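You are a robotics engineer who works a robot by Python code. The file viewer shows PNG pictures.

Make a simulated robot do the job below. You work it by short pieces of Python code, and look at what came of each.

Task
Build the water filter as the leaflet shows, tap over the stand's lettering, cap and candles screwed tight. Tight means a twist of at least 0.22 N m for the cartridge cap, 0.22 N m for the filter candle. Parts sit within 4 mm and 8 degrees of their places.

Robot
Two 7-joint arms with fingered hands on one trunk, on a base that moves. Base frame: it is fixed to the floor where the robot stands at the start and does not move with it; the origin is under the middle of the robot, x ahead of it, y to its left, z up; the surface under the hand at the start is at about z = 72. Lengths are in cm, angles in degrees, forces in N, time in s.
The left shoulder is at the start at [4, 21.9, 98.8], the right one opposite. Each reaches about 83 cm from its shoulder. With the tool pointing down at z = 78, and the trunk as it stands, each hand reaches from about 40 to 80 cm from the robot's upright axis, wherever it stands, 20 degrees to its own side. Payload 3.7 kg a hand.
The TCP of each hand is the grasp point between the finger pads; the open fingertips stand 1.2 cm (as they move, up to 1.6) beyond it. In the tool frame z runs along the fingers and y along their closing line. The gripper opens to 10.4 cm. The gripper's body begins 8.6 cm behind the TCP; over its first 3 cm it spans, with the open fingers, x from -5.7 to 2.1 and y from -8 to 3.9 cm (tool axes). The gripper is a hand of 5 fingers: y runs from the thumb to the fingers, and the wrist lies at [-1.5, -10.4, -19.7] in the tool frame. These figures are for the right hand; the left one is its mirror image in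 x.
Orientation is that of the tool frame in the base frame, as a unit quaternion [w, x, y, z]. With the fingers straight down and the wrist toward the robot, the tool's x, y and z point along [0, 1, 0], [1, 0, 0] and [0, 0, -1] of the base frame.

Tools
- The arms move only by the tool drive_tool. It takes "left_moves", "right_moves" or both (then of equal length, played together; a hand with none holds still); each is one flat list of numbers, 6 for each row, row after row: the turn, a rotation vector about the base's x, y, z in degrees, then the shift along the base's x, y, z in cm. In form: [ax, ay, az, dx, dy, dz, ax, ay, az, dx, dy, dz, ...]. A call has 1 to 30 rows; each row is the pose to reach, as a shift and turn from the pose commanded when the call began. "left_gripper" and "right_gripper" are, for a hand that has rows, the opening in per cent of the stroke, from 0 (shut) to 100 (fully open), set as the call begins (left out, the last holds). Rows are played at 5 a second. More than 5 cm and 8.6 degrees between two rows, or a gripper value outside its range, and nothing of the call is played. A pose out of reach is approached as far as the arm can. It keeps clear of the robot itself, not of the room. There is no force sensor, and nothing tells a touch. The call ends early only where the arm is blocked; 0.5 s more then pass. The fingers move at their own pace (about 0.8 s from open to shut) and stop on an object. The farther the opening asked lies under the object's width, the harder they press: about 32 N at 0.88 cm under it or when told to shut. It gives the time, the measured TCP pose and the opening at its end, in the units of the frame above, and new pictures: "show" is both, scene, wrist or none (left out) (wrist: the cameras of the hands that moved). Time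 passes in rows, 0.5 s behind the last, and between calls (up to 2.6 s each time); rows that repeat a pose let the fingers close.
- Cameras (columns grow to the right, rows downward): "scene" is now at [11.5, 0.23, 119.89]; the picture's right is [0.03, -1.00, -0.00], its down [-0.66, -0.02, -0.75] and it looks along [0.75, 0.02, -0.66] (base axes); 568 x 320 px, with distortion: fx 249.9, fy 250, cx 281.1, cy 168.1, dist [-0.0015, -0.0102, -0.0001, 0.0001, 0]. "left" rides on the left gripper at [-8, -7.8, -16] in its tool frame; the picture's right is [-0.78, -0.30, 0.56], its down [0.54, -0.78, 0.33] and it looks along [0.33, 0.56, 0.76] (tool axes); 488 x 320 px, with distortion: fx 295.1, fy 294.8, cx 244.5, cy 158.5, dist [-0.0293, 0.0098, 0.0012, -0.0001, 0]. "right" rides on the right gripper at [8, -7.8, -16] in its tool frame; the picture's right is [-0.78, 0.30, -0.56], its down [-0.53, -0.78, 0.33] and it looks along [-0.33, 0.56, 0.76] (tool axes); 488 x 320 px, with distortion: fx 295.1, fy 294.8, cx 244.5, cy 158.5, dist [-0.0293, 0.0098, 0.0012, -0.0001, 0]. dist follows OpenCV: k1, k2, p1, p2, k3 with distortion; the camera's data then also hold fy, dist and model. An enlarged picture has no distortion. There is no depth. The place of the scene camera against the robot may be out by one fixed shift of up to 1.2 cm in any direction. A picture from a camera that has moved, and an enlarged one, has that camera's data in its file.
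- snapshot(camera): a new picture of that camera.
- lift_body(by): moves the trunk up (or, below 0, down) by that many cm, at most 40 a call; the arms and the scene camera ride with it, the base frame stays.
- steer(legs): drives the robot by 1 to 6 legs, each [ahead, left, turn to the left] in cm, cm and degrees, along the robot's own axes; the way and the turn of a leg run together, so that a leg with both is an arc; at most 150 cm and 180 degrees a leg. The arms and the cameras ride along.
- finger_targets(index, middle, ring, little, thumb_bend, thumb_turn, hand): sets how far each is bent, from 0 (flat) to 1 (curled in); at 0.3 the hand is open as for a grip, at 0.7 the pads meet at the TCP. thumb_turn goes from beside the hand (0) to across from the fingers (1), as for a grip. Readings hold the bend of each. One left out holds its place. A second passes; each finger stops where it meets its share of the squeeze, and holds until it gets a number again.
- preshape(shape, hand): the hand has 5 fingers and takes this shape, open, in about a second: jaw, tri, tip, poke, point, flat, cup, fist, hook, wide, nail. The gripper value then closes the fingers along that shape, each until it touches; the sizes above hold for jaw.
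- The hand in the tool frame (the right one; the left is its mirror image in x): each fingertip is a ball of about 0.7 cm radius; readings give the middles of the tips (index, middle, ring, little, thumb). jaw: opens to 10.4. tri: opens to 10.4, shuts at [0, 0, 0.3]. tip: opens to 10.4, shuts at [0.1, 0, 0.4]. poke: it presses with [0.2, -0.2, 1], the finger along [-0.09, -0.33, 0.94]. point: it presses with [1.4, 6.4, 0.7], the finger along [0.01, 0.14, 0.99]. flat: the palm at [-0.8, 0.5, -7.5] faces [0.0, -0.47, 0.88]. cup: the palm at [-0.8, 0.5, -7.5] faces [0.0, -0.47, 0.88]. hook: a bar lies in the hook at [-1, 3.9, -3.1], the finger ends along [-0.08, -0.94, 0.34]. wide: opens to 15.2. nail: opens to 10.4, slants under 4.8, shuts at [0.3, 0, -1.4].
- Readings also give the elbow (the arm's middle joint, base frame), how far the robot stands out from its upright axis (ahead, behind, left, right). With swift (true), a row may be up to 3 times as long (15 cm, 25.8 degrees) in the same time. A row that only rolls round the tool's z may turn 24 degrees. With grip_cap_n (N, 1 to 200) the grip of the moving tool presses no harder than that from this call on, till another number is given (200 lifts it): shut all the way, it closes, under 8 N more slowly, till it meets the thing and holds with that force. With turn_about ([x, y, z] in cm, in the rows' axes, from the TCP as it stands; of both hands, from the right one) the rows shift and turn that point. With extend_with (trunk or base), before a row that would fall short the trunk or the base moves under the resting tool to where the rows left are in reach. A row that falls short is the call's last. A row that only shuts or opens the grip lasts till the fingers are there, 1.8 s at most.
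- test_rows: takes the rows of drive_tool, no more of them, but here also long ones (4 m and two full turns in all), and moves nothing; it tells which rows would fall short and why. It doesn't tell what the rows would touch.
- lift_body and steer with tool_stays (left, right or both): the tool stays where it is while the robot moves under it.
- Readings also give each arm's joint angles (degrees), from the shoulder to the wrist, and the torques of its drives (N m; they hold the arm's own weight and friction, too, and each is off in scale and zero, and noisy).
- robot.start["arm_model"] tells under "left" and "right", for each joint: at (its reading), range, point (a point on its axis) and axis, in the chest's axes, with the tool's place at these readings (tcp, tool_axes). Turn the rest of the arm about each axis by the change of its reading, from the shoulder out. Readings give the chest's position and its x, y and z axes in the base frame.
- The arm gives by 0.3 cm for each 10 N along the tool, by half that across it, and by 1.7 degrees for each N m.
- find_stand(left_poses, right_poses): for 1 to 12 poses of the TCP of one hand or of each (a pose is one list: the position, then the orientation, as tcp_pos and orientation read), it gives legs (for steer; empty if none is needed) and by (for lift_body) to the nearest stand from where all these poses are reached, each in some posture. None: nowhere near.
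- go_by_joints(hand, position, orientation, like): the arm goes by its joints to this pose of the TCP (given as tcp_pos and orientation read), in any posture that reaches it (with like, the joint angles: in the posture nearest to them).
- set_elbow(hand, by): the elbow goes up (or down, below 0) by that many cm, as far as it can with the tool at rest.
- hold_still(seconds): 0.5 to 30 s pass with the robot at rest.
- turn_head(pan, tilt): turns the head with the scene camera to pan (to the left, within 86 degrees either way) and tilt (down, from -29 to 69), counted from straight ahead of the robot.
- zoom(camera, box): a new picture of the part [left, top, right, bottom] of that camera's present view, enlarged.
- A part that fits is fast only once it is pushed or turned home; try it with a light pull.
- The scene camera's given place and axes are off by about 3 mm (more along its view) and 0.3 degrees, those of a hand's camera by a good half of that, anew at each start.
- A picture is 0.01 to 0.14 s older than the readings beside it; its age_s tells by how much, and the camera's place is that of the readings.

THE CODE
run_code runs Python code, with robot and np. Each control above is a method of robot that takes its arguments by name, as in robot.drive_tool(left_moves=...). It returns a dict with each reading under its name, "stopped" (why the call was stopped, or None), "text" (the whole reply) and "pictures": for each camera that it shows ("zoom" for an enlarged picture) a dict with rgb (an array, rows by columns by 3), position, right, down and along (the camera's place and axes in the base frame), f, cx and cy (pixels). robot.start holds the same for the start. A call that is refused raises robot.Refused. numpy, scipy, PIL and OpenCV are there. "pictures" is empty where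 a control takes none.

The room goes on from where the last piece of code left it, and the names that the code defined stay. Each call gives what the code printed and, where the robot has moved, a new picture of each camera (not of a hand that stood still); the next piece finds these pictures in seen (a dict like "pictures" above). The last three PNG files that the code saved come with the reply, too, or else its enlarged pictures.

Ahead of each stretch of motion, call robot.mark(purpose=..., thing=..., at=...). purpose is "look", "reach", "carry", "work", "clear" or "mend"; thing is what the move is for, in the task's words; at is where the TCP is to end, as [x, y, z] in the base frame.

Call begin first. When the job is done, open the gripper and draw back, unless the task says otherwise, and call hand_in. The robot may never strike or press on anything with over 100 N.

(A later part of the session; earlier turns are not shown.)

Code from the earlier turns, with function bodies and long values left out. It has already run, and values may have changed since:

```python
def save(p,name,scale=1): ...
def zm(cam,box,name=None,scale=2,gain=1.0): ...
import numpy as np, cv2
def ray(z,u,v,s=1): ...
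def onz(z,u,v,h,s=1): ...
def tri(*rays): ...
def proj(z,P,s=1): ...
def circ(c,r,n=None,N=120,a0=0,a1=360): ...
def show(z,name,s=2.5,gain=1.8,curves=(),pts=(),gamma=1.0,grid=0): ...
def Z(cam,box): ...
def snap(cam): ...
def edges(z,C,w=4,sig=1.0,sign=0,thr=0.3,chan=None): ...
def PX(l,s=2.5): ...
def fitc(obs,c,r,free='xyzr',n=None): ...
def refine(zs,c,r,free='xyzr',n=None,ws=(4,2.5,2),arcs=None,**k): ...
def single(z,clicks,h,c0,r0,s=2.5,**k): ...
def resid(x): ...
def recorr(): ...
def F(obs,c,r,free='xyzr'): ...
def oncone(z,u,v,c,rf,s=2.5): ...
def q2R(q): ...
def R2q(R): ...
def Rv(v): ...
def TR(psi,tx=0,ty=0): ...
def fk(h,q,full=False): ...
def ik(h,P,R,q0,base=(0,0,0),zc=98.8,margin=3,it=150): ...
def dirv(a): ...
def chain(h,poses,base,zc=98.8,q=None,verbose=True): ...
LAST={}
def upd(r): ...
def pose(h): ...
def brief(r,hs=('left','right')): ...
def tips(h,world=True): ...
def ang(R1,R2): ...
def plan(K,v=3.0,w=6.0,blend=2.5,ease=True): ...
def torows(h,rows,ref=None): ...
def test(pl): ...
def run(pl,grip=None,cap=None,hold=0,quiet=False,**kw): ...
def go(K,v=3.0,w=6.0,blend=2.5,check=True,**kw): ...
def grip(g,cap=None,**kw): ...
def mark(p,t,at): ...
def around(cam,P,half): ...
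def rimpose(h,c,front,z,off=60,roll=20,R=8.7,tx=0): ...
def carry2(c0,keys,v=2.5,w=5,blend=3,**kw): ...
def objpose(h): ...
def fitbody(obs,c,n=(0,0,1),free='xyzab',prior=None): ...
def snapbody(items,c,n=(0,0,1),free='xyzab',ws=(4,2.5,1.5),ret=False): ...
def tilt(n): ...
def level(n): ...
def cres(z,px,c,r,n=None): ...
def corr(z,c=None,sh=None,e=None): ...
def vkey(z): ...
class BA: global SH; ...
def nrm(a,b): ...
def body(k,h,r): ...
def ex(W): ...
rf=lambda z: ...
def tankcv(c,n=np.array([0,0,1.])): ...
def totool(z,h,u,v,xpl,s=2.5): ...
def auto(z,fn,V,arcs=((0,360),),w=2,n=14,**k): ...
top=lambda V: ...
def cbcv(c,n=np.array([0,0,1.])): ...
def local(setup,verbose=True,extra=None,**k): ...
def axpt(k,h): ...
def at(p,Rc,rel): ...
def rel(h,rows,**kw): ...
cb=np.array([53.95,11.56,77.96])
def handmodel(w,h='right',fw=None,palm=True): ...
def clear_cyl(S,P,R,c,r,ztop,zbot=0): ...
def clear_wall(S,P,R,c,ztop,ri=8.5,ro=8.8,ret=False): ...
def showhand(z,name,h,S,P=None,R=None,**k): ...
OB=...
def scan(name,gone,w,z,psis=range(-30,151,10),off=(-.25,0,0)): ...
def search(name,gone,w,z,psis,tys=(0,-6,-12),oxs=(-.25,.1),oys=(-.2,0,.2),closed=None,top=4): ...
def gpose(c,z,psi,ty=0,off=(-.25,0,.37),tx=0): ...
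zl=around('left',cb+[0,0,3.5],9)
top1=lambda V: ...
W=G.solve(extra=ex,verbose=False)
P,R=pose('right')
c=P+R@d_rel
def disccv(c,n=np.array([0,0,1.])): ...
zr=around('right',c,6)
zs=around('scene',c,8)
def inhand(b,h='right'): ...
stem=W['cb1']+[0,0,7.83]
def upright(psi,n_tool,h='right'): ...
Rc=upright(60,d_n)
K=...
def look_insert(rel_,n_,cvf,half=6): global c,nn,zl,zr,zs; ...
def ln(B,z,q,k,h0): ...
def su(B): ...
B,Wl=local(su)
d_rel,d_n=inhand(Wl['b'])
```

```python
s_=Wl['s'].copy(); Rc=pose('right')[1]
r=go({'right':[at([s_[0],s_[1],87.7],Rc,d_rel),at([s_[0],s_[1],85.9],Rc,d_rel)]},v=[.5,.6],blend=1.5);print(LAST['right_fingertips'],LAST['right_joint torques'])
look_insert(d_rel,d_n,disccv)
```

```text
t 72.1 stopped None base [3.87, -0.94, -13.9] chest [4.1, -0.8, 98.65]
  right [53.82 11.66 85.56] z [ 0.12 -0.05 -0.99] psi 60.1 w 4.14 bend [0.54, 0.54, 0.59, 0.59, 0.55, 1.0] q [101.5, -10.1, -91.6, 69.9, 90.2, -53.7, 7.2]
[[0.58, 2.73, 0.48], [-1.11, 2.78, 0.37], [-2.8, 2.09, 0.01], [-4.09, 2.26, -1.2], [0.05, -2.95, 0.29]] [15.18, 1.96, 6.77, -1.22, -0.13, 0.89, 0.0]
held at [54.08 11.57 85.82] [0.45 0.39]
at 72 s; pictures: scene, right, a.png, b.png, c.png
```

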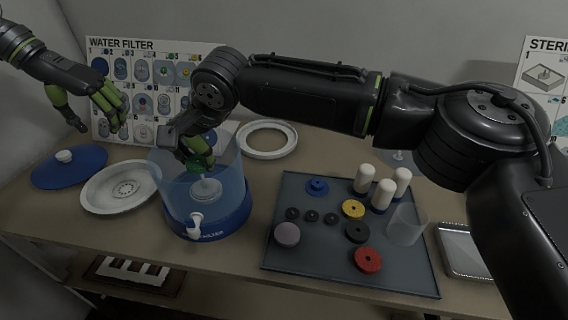

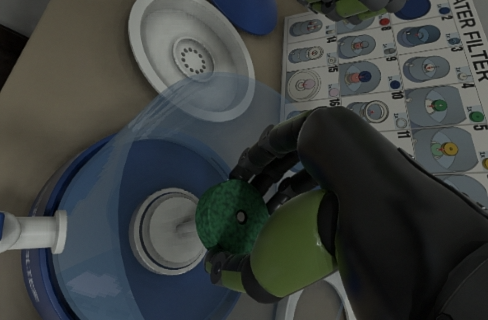

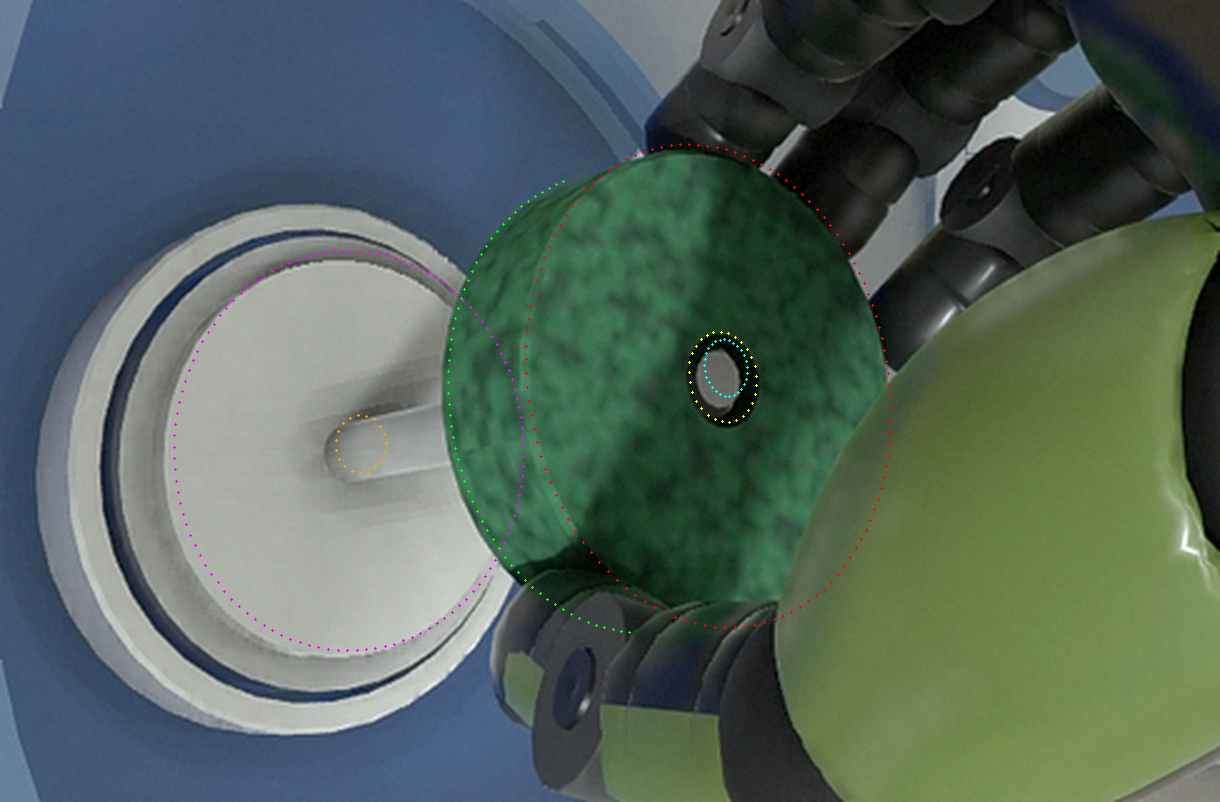

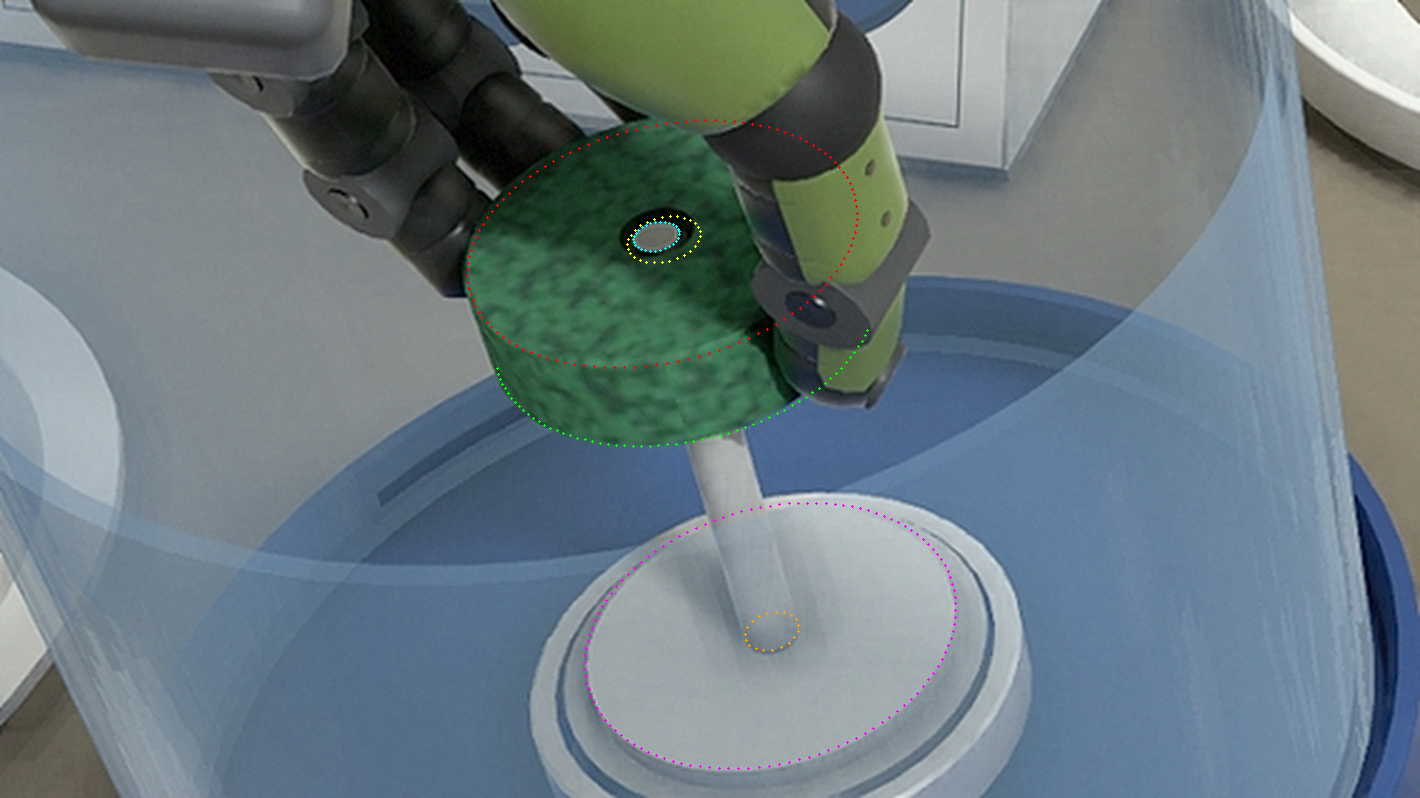

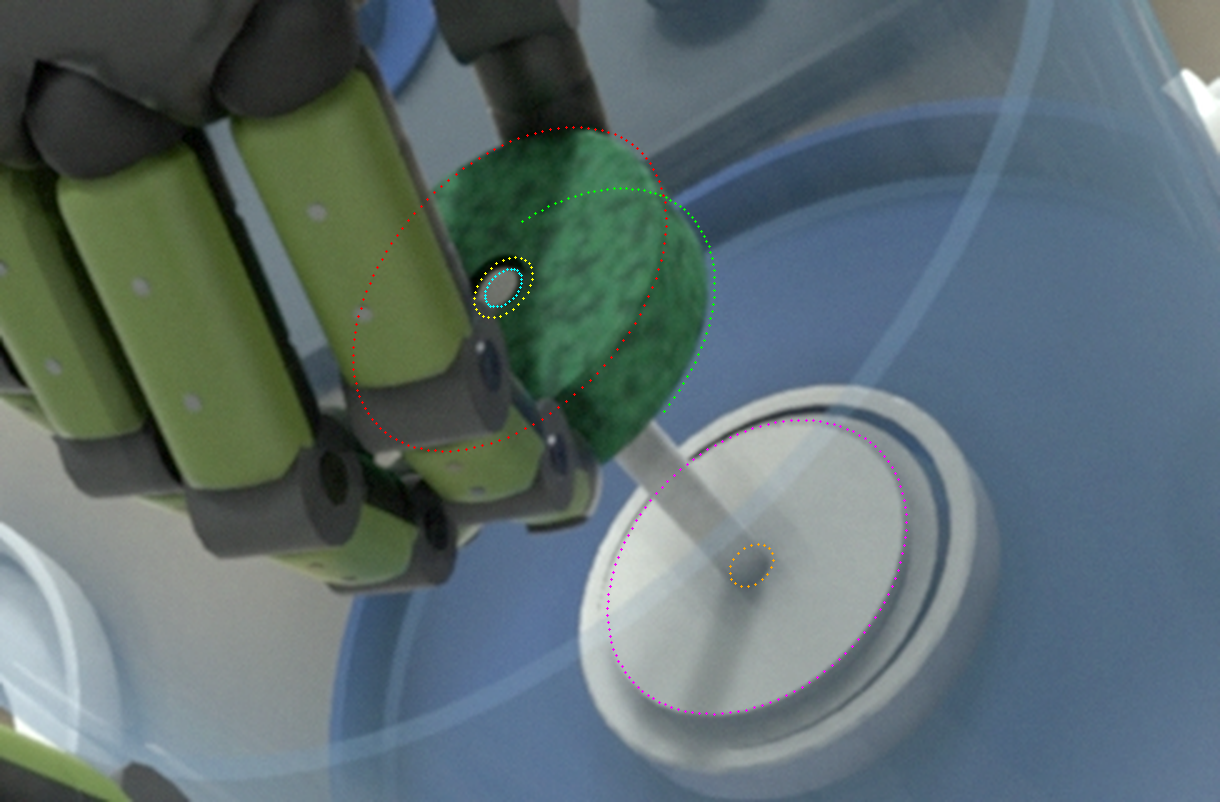

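```python
P,R=pose('right')
Sm=handmodel(6.3);print('wall',clear_wall(Sm,P-[0,0,6.3],R,W['lt2'],88.65,ret=True))
r=go({'right':[(P-[0,0,4.5],R),(P-[0,0,6.25],R)]},v=[1.6,0.8],blend=2);print(LAST['right_fingertips'],LAST['right_joint torques'])
mark('clear','green disc',pose('right')[0])
grip({'right':61})
for k in('yel','blk','red'): OB[k]=(W[k],2.56,74.08)
OB.pop('grn')
def pathclear(Sm,Pg,Rg,skip,up=10):
    return {k:round(min(clear_cyl(Sm,Pg+[0,0,dz],Rg,*v) for dz in np.arange(0,up,.5)),2) for k,v in OB.items() if k not in skip and np.linalg.norm(v[0][:2]-Pg[:2])<14}
Pg,Rg=gpose(W['yel'],73.55,65,-8,(-.25,0,.37));print(pathclear(Sm,Pg,Rg,['yel']))
P,R=pose('right')
mark('reach','yellow disc',Pg)
r=go({'right':[(P+[0,0,12.5],R),(np.array([51,1,92.5]),R),(Pg+[0,3,13],Rg),(Pg+[0,0,9.5],Rg),(Pg+[0,0,3.2],Rg)]},v=[2.6,3,3.4,2.5,2])
zr=around('right',W['yel']+[0,0,1],9); show(zr,'a.png',curves=disccv(W['yel'])+[circ(OB[k][0]*[1,1,0]+[0,0,80.5],1.85) for k in('k1','k2')],gain=1.6,gamma=.8)
zs=around('scene',W['yel']+[0,0,4],12); show(zs,'b.png',curves=disccv(W['yel']),gain=1.6,gamma=.8)
zl=around('left',cb+[0,0,3.5],9);show(zl,'c.png',curves=disccv(W['cb1']+[0,0,1.42]),gain=1.6,gamma=.8)
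```

```text
wall (1.5278602923514621, array([-4.25,  4.9 , -2.55,  0.85]))
t 73.8 stopped None base [3.87, -0.93, -13.9] chest [4.09, -0.63, 98.57]
  right [53.7  11.65 79.42] z [ 0.11 -0.06 -0.99] psi 60.1 w 4.14 bend [0.54, 0.54, 0.59, 0.59, 0.55, 1.0] q [93.6, -9.7, -93.3, 71.7, 81.4, -51.0, 9.7]
[[0.58, 2.73, 0.48], [-1.11, 2.78, 0.37], [-2.8, 2.09, 0.01], [-4.09, 2.26, -1.2], [0.05, -2.95, 0.29]] [14.99, -0.32, 7.13, -0.73, -0.12, 0.9, -0.05]
t 74.8 stopped None base [3.87, -0.94, -13.9] chest [4.08, -0.63, 98.57]
  right [53.69 11.7  79.47] z [ 0.12 -0.05 -0.99] psi 60.1 w 6.39 bend [0.45, 0.45, 0.46, 0.45, 0.46, 1.0] q [93.6, -9.8, -93.2, 71.7, 81.4, -51.1, 9.7]
{'red': 7.27, 'blk': 2.11, 'slv': 2.55, 'k1': 1.55, 'k2': 0.87, 'k3': 6.06, 'w1': 6.75, 'w2': 2.94, 'w3': 1.07, 'cap': 1.48}
t 79.5 stopped None base [3.87, -0.94, -13.9] chest [4.05, -0.92, 98.53]
  right [ 49.11 -21.51  77.04] z [ 0.13 -0.06 -0.99] psi 64.6 w 6.47 bend [0.45, 0.46, 0.46, 0.45, 0.45, 1.0] q [85.6, 44.6, -87.2, 102.5, 94.5, -53.1, -26.1]
at 80 s; pictures: scene, right, a.png, b.png, c.png
```

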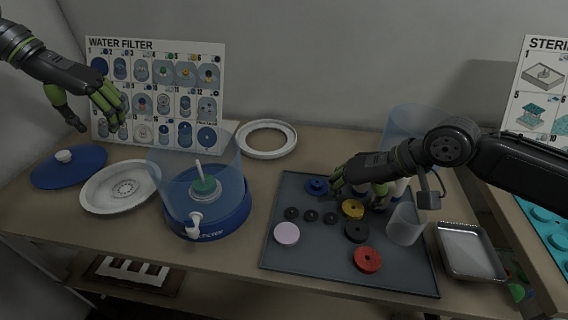

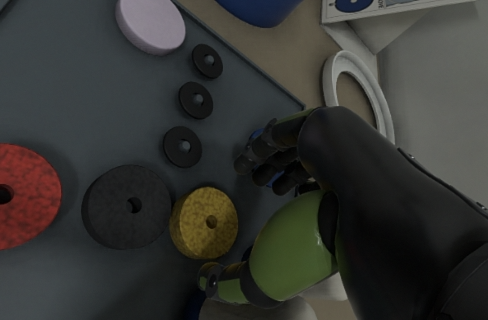

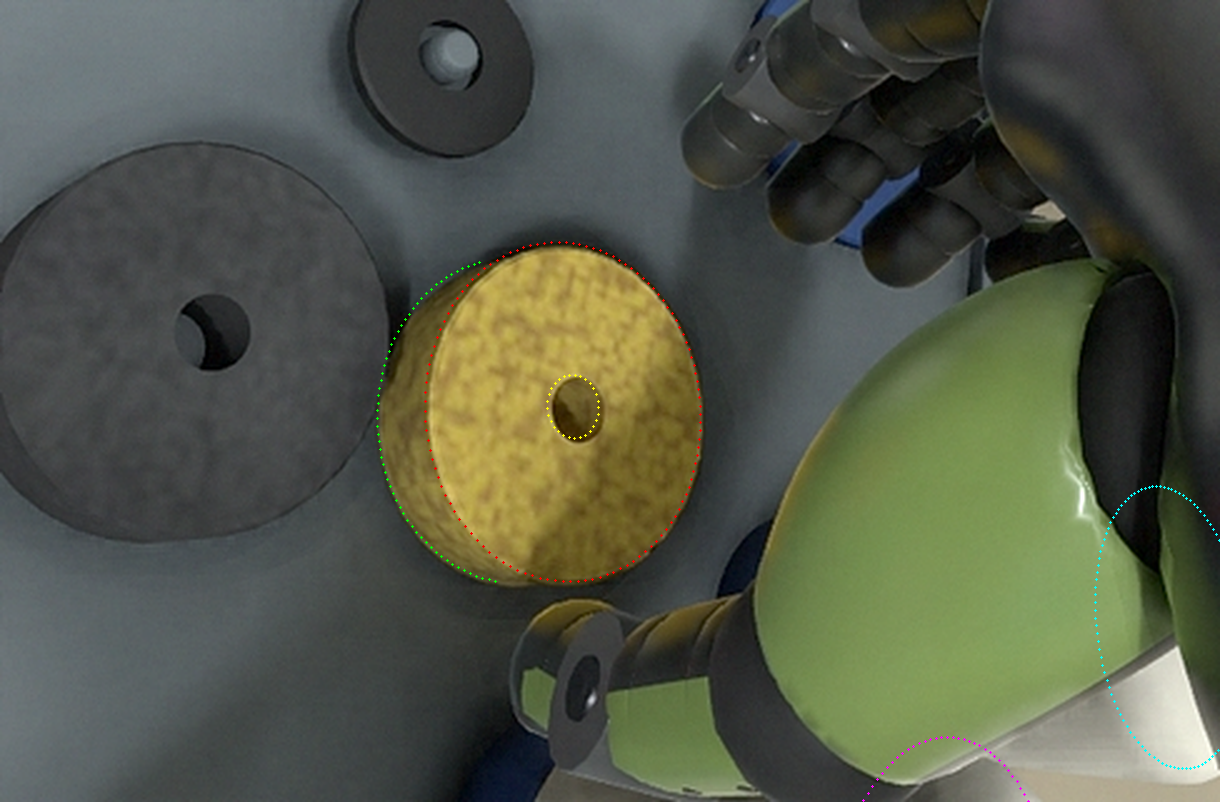

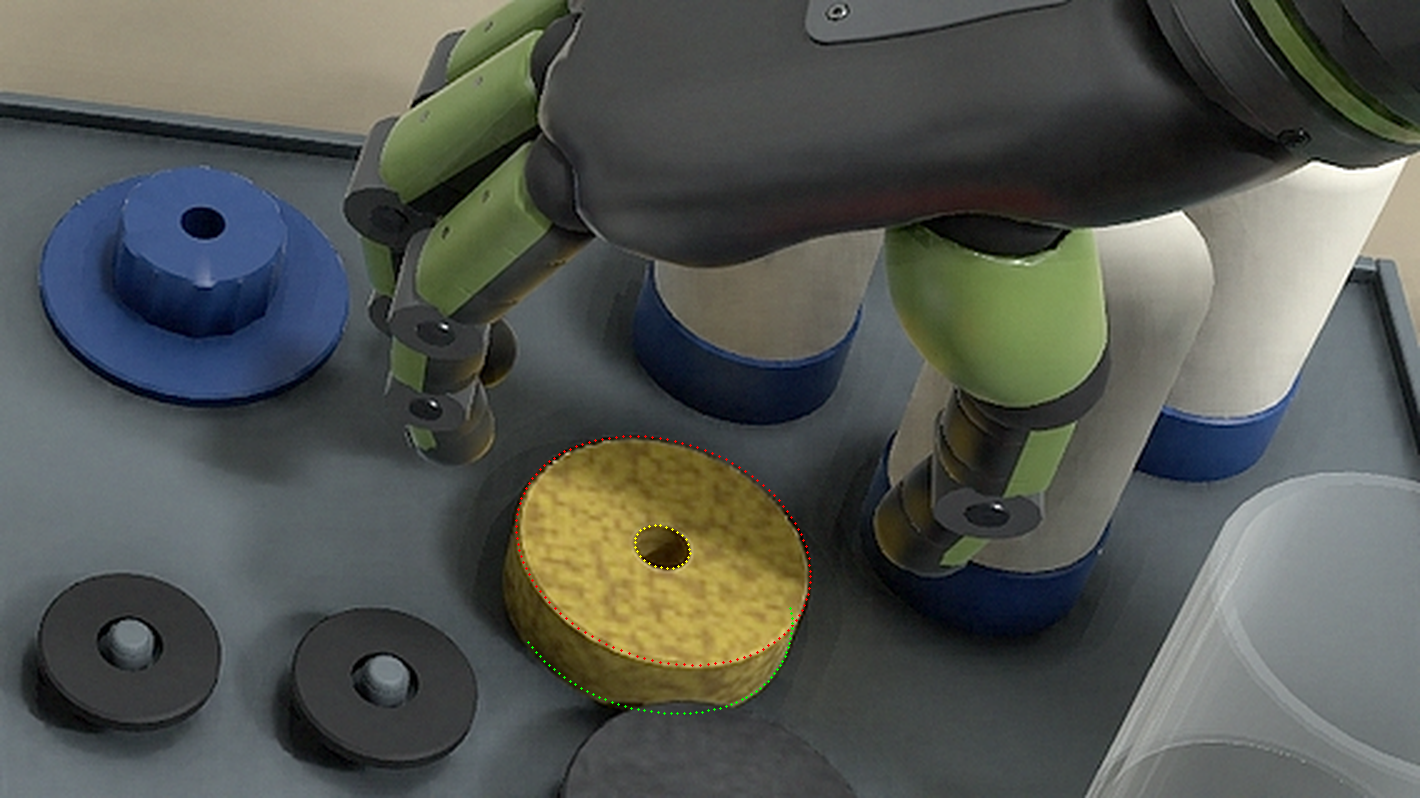

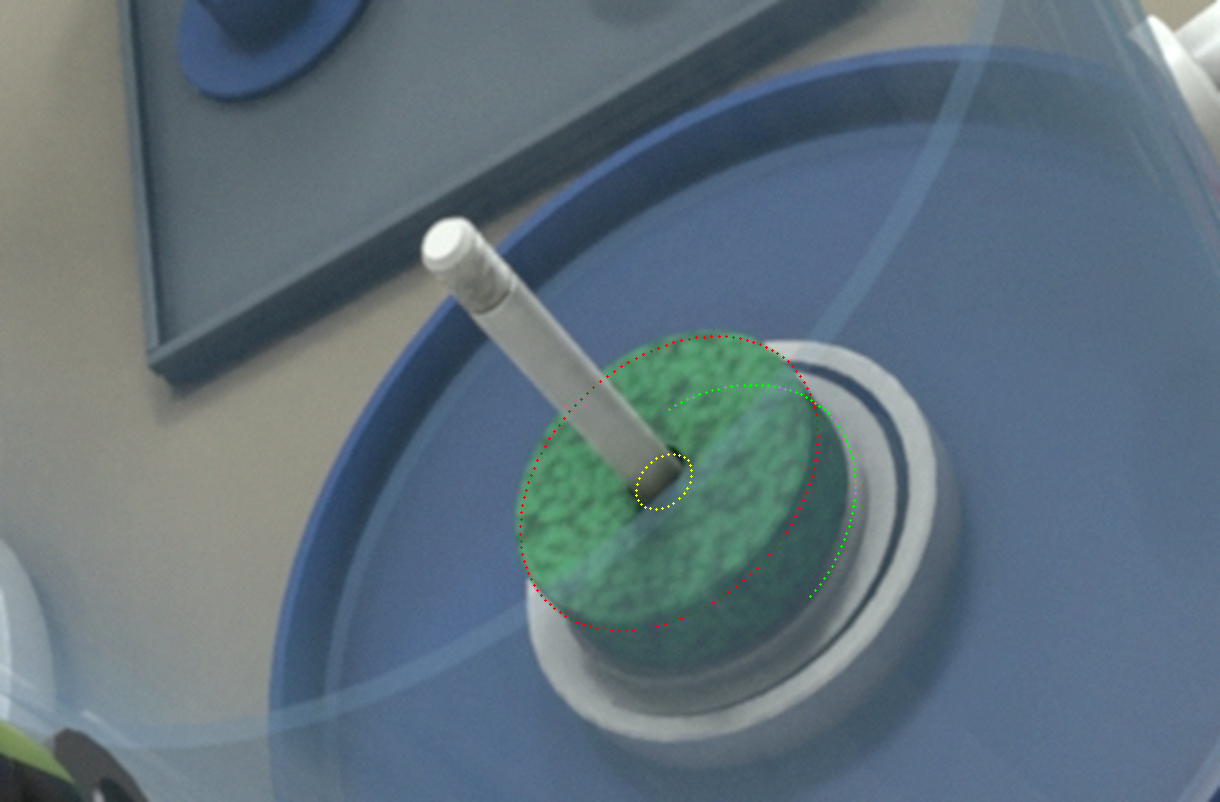

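```python
def pick_disc(name,label,Pg,Rg,c0,via,up=9.5):
    global d_rel,d_n
    mark('reach',label,Pg)
    go({'right':[(Pg,Rg)]},v=1.2,blend=2)
    grip({'right':35},cap=12); print(LAST['right_fingertips'])
    assert 3.7<LAST['right_gripper_width']<5.2
    P,R=pose('right'); d_rel=R.T@(c0-P); d_n=R.T@np.array([0,0,1.]);print('rel',d_rel)
    d_rel=np.array([-.3,.06,d_rel[2]-.1])
    Rc=upright(60,d_n)
    K=[(P+[0,0,2],R),(P+[0,0,up],R)]+via(P,R,Rc)+[at([stem[0],stem[1],93.5],Rc,d_rel),at([stem[0],stem[1],91],Rc,d_rel),at([stem[0],stem[1],88.6],Rc,d_rel)]
    mark('carry',label,K[-1][0]-[0,0,7])
    go({'right':K},v=[1.2,2.5]+[3.2]*(len(K)-5)+[2.6,1.8,1.2]);print(LAST['right_fingertips'])
    look_insert(d_rel,d_n,disccv)
pick_disc('yel','yellow disc',Pg,Rg,W['yel'],lambda P,R,Rc:[at([50,-10,92],Rc,d_rel),at([51.5,2,93.5],Rc,d_rel)])
```

```text
t 81.3 stopped None base [3.87, -0.94, -13.9] chest [4.04, -0.92, 98.53]
  right [ 48.76 -21.4   73.89] z [ 0.13 -0.06 -0.99] psi 65.1 w 6.46 bend [0.45, 0.46, 0.46, 0.45, 0.45, 1.0] q [82.0, 44.5, -88.3, 102.2, 92.0, -50.3, -27.3]
t 82.6 stopped None base [3.87, -0.93, -13.9] chest [4.02, -0.9, 98.53]
  right [ 48.77 -21.35  73.91] z [ 0.12 -0.06 -0.99] psi 65.2 w 4.2 bend [0.53, 0.53, 0.59, 0.59, 0.55, 1.0] q [82.0, 44.3, -88.1, 101.7, 92.6, -50.6, -27.6]
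[[0.56, 2.87, 0.42], [-1.18, 2.9, 0.4], [-2.76, 2.15, 0.04], [-4.18, 2.29, -1.19], [0.08, -2.91, 0.39]]
rel [-0.46 -0.01 -0.12]
t 87.5 stopped None base [3.87, -0.94, -13.9] chest [4.09, -0.66, 98.87]
  right [53.9  11.71 88.23] z [ 0.12 -0.07 -0.99] psi 59.9 w 4.08 bend [0.54, 0.53, 0.59, 0.6, 0.55, 1.0] q [104.3, -11.1, -90.1, 67.6, 92.8, -56.6, 5.7]
[[0.65, 2.73, 0.41], [-1.18, 2.9, 0.4], [-2.8, 2.11, 0.01], [-4.17, 2.34, -1.14], [0.1, -3.02, 0.3]]
held at [54.16 11.63 88.48] [0.12 0.32]
at 88 s; pictures: scene, right, a.png, b.png, c.png
```

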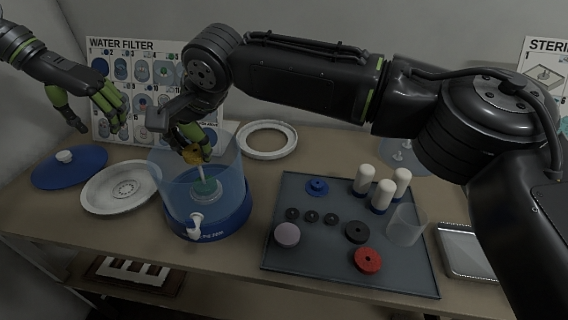

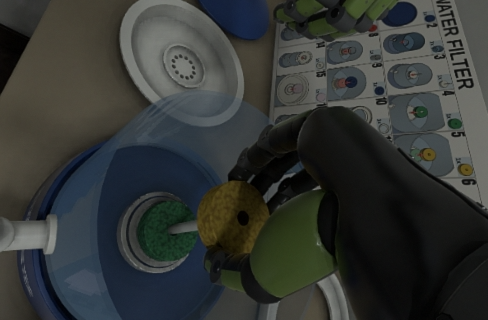

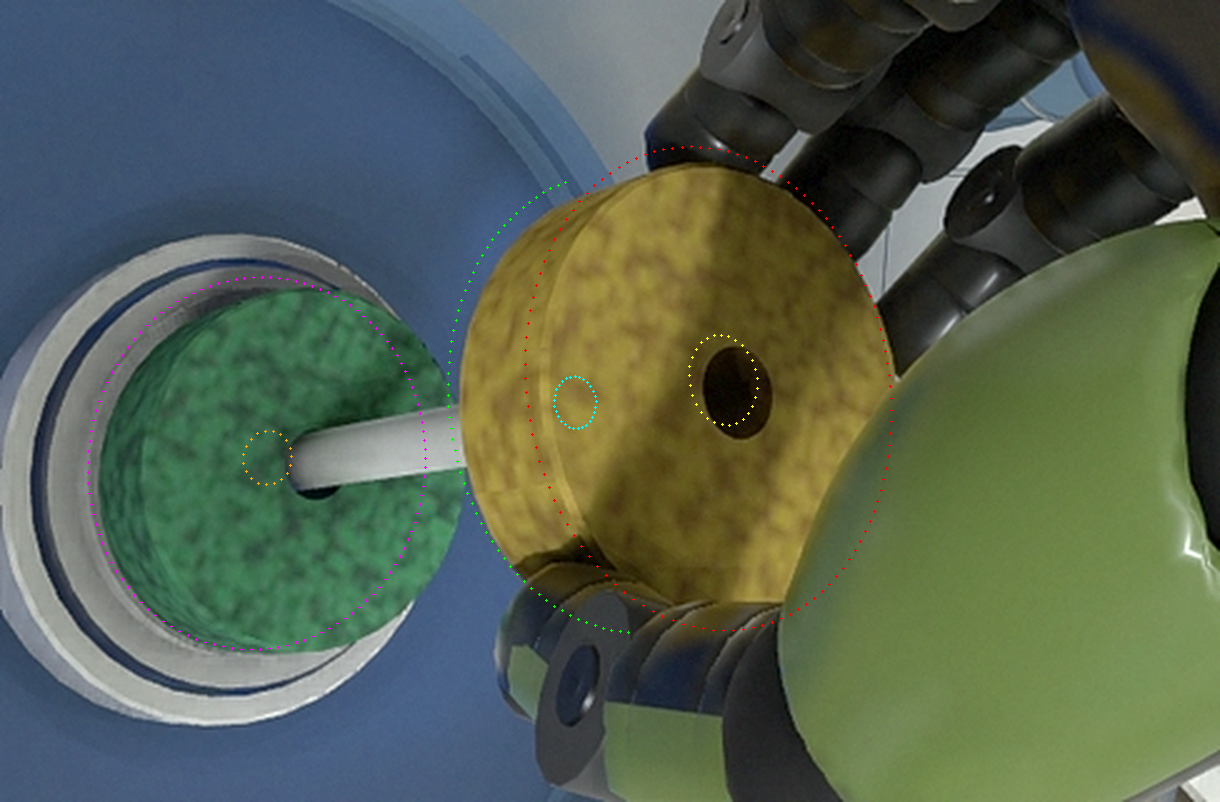

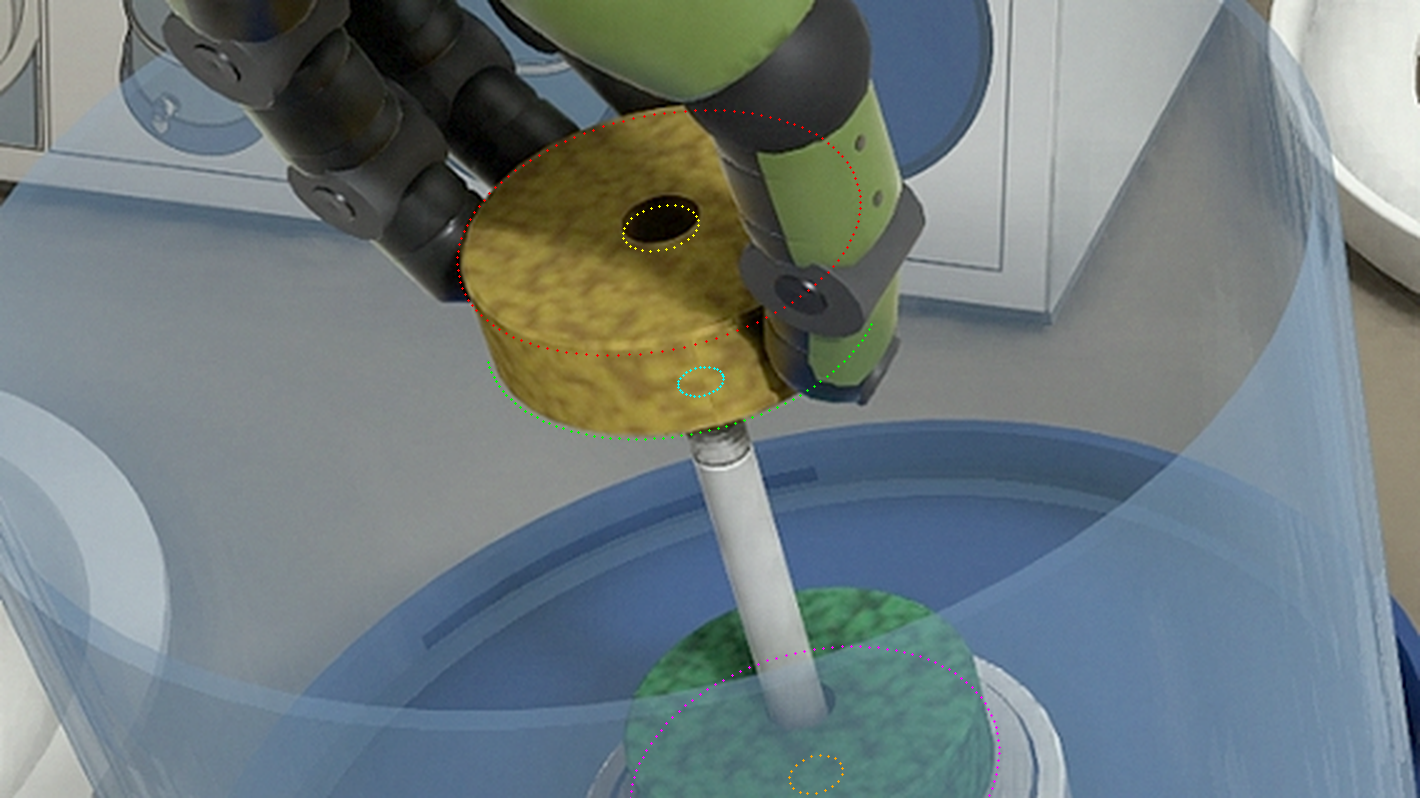

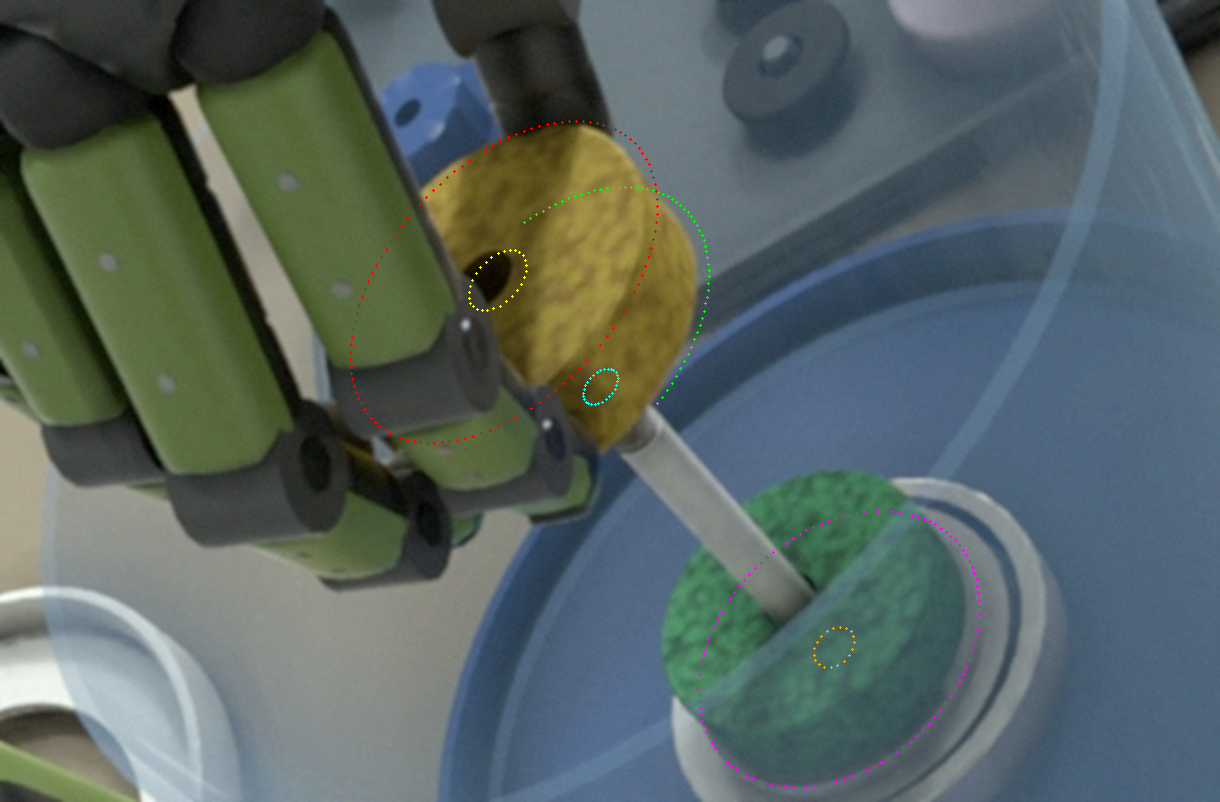

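```python
def fit_disc(hole,top,bot,lines,ring=None):
    global d_rel,d_n,s_
    def su(B):
        B.var('b',list(c)+[0,0]);B.var('s',W['cb1'],[.15,.15,.05]);B.var('t',W['lt2'][:3],.05)
        for z,q in zip((zr,zs,zl),hole):
            if q:B.pt(z,q,axpt('b',0),sig=.6 if z is not zl else 1.2)
        for z,q in zip((zr,zs,zl),top):
            if q:B.ci(z,q,body('b',0,2.56))
        for z,q in zip((zr,zs,zl),bot):
            if q:B.ci(z,q,body('b',-1.41,2.56))
        for z,qs in zip((zr,zs,zl),lines):
            for q in qs: ln(B,z,q,'s',5)
        for z,q in zip((zr,zs,zl),ring or ()):
            if q:B.ci(z,q,body('t',1.29,3.62))
    B,Wl=local(su,verbose=False);print(Wl['b'],B.sd['b'],Wl['s'],sorted([round(a[2],1) for a in B.res])[-3:])
    d_rel,d_n=inhand(Wl['b']);s_=Wl['s'].copy();print('offset',Wl['b'][:2]-1.41*nrm(*Wl['b'][3:])[:2]-s_[:2])
def thread(z1=85.9):
    Rc=pose('right')[1];Rc=level(Rc@d_n)@Rc
    go({'right':[at([s_[0],s_[1],87.7],Rc,d_rel),at([s_[0],s_[1],z1],Rc,d_rel)]},v=[.5,.6],blend=1.5);print(LAST['right_fingertips'],LAST['right_joint torques'])
    P,R=pose('right');c=P+R@d_rel
    show(around('right',c,7),'a.png',curves=disccv(c,R@d_n),gain=1.6,gamma=.8)
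fit_disc([(737,392),(661,219),(486,277)],
 [[(538,380),(555,265),(610,192),(700,164),(790,196),(860,272),(893,360),(555,480),(585,535)],[(463,260),(500,322),(610,346),(730,322),(510,178),(600,122),(680,106)],[(425,190),(500,140),(575,124),(625,150),(640,210),(612,295),(560,366)]],
 [[(459,395),(490,270),(480,510),(520,575)],[(500,380),(545,420),(640,436),(760,409)],[(690,235),(697,280),(680,345),(650,400)]],
 [[(450,438),(330,454)],[(724,470),(790,680)],[(648,446),(780,590)]],
 [[(3,480),(60,305),(215,234),(330,258),(60,650),(200,725),(330,690)],[(590,790),(620,745),(1000,672),(1060,740)],[(900,477),(1000,510),(1043,600),(1000,740),(673,720)]])
thread()
```

```text
[54.26 11.56 88.58  0.84  0.53] [0.03 0.03 0.03 0.25 0.34] [54.07 11.6  78.06] [1.4, 1.6, 1.6]
in tool [-0.43  0.05 -0.29] [-0.14  0.01 -0.99]
offset [ 0.17 -0.05]
t 89.1 stopped None base [3.87, -0.93, -13.9] chest [4.08, -0.66, 98.87]
  right [53.62 11.85 85.67] z [ 0.13 -0.07 -0.99] psi 59.9 w 4.08 bend [0.54, 0.53, 0.59, 0.6, 0.55, 1.0] q [102.1, -10.2, -92.4, 71.1, 88.8, -53.4, 8.9]
[[0.63, 2.73, 0.44], [-1.18, 2.9, 0.4], [-2.8, 2.11, 0.01], [-4.17, 2.34, -1.14], [-0.04, -3.0, 0.33]] [14.99, 2.1, 6.92, -1.11, -0.17, 0.88, -0.02]
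at 89 s; pictures: scene, right, a.png
```

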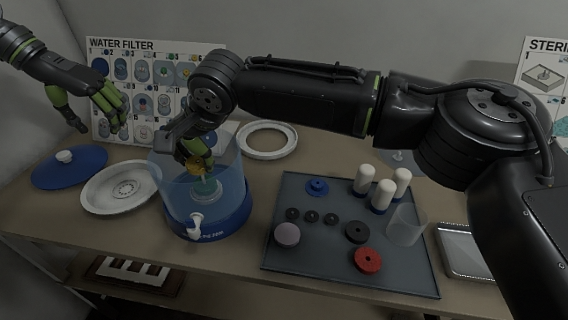

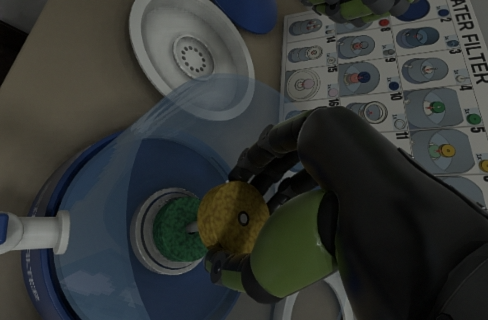

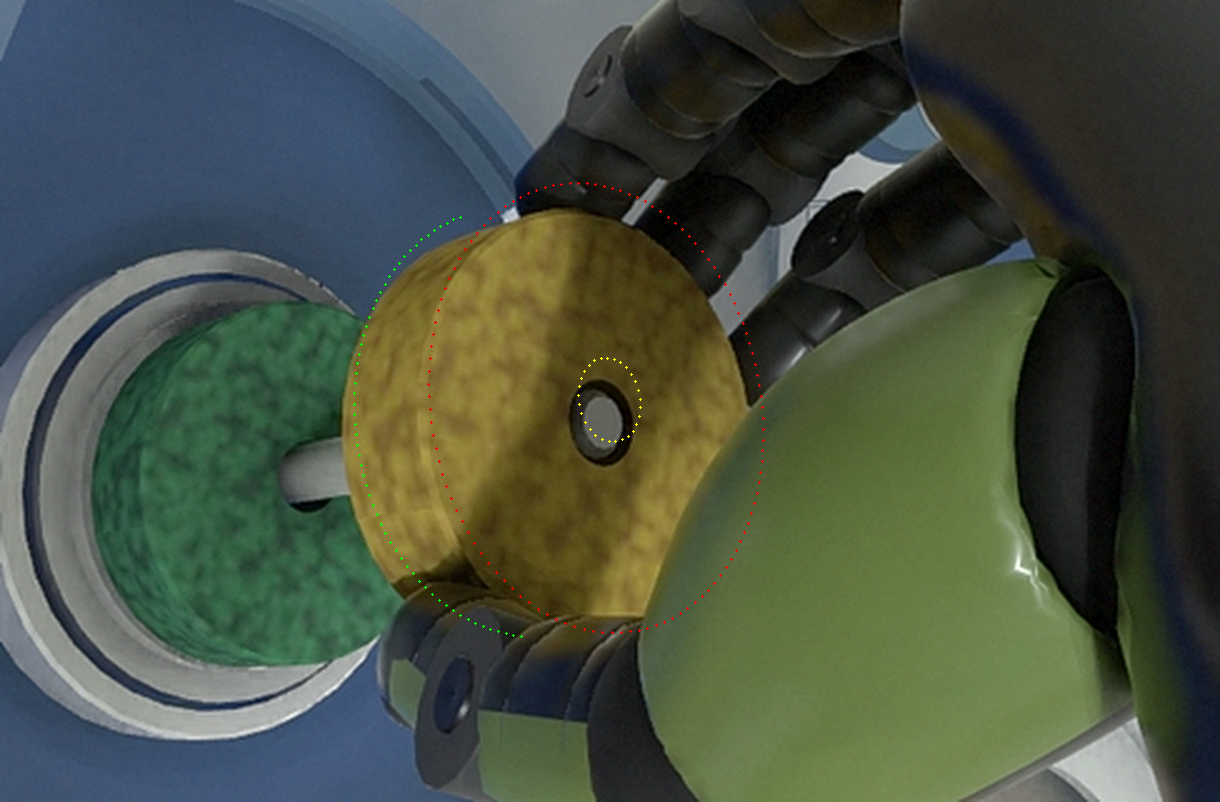

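```python
def seat(label,dz):
    P,R=pose('right')
    go({'right':[(P-[0,0,max(dz-1.6,.3)],R),(P-[0,0,dz],R)]},v=[1.6,0.8],blend=2);print(LAST['right_fingertips'],LAST['right_joint torques'])
    mark('clear',label,pose('right')[0])
    grip({'right':61})
OB.pop('yel')
Sm=handmodel(6.4)
for psi in(105,110,115,120,125):
    Pg,Rg=gpose(W['blk'],73.55,psi,-7,(-.25,0,.37));print(psi,pathclear(Sm,Pg,Rg,['blk']))
Pg,Rg=gpose(W['blk'],73.55,117,-7,(-.25,0,.37))
seat('yellow disc',4.9)
P,R=pose('right')
mark('reach','black disc',Pg)
r=go({'right':[(P+[0,0,11],R),(np.array([49,1,92.5]),TR(66,0,-7)),(Pg+[0,3,12],TR(108,0,-7)),(Pg+[0,0,8],Rg),(Pg+[0,0,3.2],Rg)]},v=[2.6,3,3.4,2.5,2],w=7)
zr=around('right',W['blk']+[0,0,1],9); show(zr,'a.png',curves=disccv(W['blk']),gain=1.6,gamma=.8)
zl=around('left',cb+[0,0,3.5],9);show(zl,'c.png',curves=disccv(W['cb1']+[0,0,2.84]),gain=1.6,gamma=.8)
```

```text
105 {'red': 2.48, 'slv': 1.25, 'k1': 6.55, 'k2': 3.26, 'w2': 2.68, 'w3': -0.1}
110 {'red': 2.13, 'slv': 1.35, 'k1': 6.41, 'k2': 2.95, 'w2': 2.69, 'w3': 0.27}
115 {'red': 1.78, 'slv': 1.5, 'k1': 6.29, 'k2': 2.68, 'w2': 2.78, 'w3': 0.65}
120 {'red': 1.43, 'slv': 1.69, 'k1': 6.2, 'k2': 2.44, 'w2': 2.94, 'w3': 1.0}
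125 {'red': 1.08, 'slv': 1.93, 'k1': 6.09, 'k2': 2.25, 'w2': 3.17, 'w3': 1.23}
t 90.7 stopped None base [3.87, -0.94, -13.9] chest [4.18, -0.72, 98.9]
  right [53.68 11.78 80.83] z [ 0.13 -0.07 -0.99] psi 59.9 w 4.09 bend [0.55, 0.53, 0.59, 0.6, 0.55, 1.0] q [95.0, -10.0, -93.0, 72.4, 80.7, -51.9, 10.9]
[[0.63, 2.73, 0.44], [-1.18, 2.9, 0.4], [-2.8, 2.11, 0.01], [-4.17, 2.34, -1.14], [-0.04, -3.0, 0.33]] [13.71, 0.16, 5.76, -1.08, -0.11, 0.42, -0.07]
t 91.9 stopped None base [3.87, -0.94, -13.9] chest [4.22, -0.71, 98.9]
  right [53.72 11.84 80.73] z [ 0.13 -0.07 -0.99] psi 59.9 w 6.37 bend [0.46, 0.45, 0.46, 0.46, 0.45, 1.0] q [94.9, -10.0, -93.1, 72.4, 80.7, -51.9, 11.0]
t 96.6 stopped None base [3.87, -0.94, -13.9] chest [4.19, -0.9, 98.74]
  right [ 43.29 -21.03  76.97] z [ 0.1   0.06 -0.99] psi 117.2 w 6.37 bend [0.46, 0.46, 0.46, 0.46, 0.45, 1.0] q [76.9, 38.6, -74.8, 91.8, 115.8, -84.2, -81.8]
at 97 s; pictures: scene, right, a.png, c.png
```

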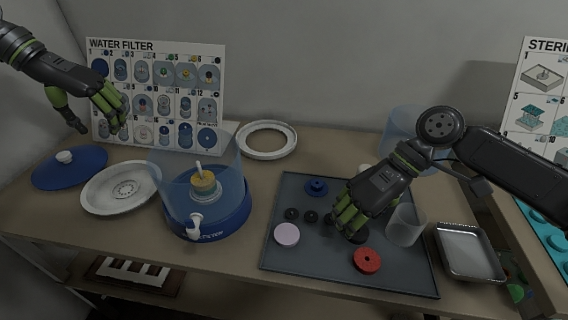

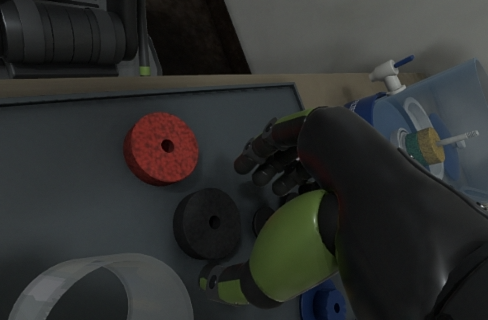

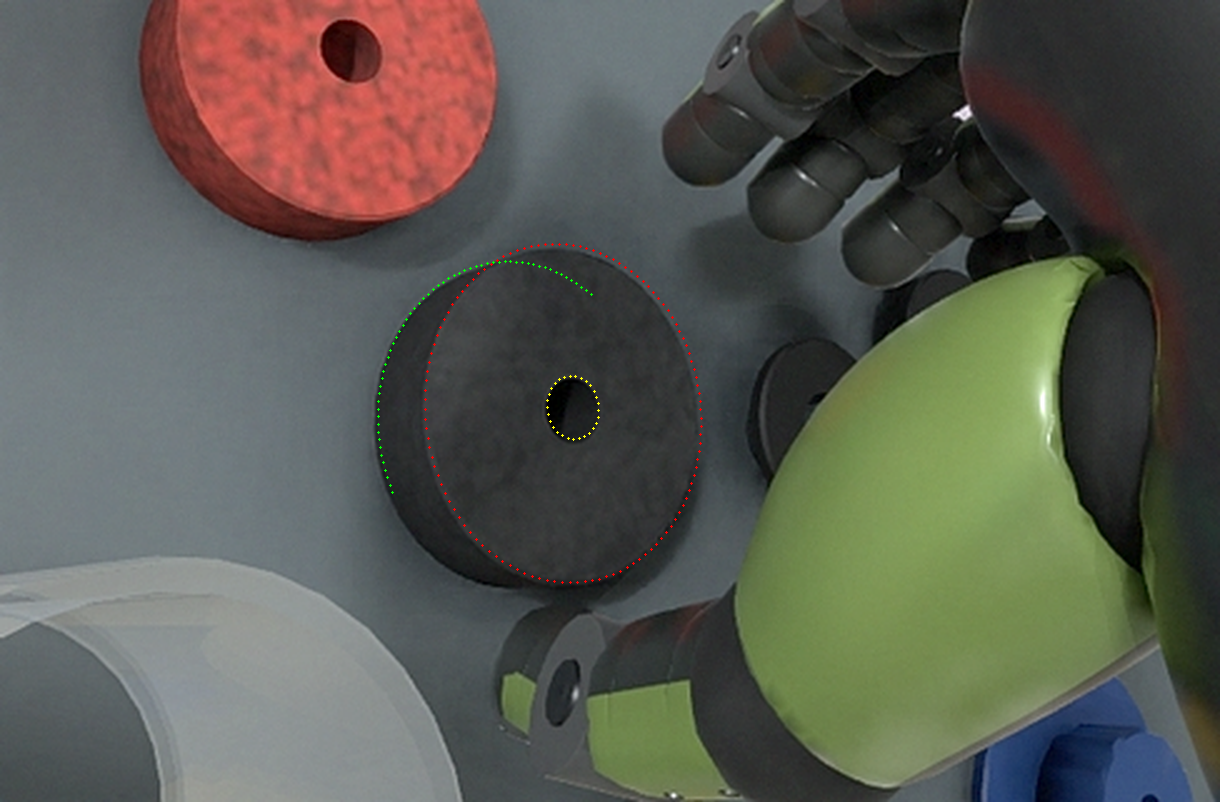

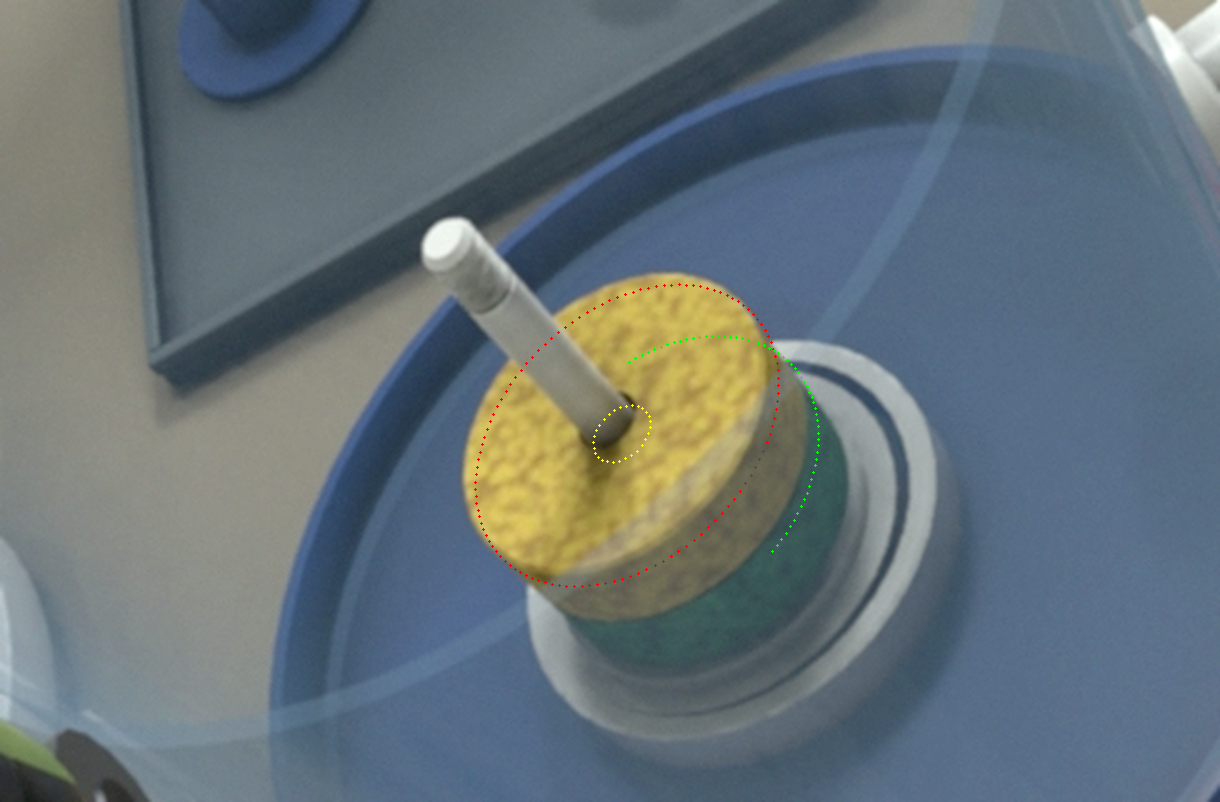

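```python
pick_disc('blk','black disc',Pg,Rg,W['blk'],lambda P,R,Rc:[at([46,-10,92],upright(85,d_n),d_rel),at([50.5,2,93.5],upright(64,d_n),d_rel)],up=8)
```

```text
t 97.8 stopped None base [3.87, -0.94, -13.9] chest [4.07, -0.81, 98.69]
  right [ 42.89 -21.01  73.86] z [ 0.1   0.05 -0.99] psi 117.2 w 6.37 bend [0.46, 0.46, 0.46, 0.46, 0.45, 1.0] q [75.1, 38.9, -77.5, 92.1, 114.0, -81.0, -83.7]
t 99.0 stopped None base [3.87, -0.94, -13.9] chest [4.07, -0.81, 98.7]
  right [ 42.89 -21.01  73.87] z [ 0.1   0.05 -0.99] psi 117.2 w 4.29 bend [0.53, 0.53, 0.58, 0.58, 0.55, 1.0] q [75.2, 38.9, -77.5, 92.1, 114.0, -81.0, -83.7]
[[0.62, 2.84, 0.47], [-1.1, 2.93, 0.4], [-2.79, 2.29, 0.07], [-4.27, 2.51, -1.22], [-0.02, -3.0, 0.22]]
rel [-0.57 -0.13 -0.15]
t 104.3 stopped None base [3.87, -0.94, -13.9] chest [4.11, -0.7, 98.78]
  right [53.99 11.69 88.32] z [ 0.1  -0.07 -0.99] psi 59.7 w 4.2 bend [0.54, 0.53, 0.59, 0.59, 0.55, 1.0] q [104.8, -11.2, -90.7, 66.9, 94.7, -56.4, 5.3]
[[0.6, 2.83, 0.36], [-1.1, 2.93, 0.4], [-2.8, 2.18, 0.02], [-4.19, 2.48, -1.21], [-0.09, -3.04, 0.3]]
held at [54.25 11.61 88.6 ] [0.23 0.51]
at 104 s; pictures: scene, right, a.png, b.png, c.png
```

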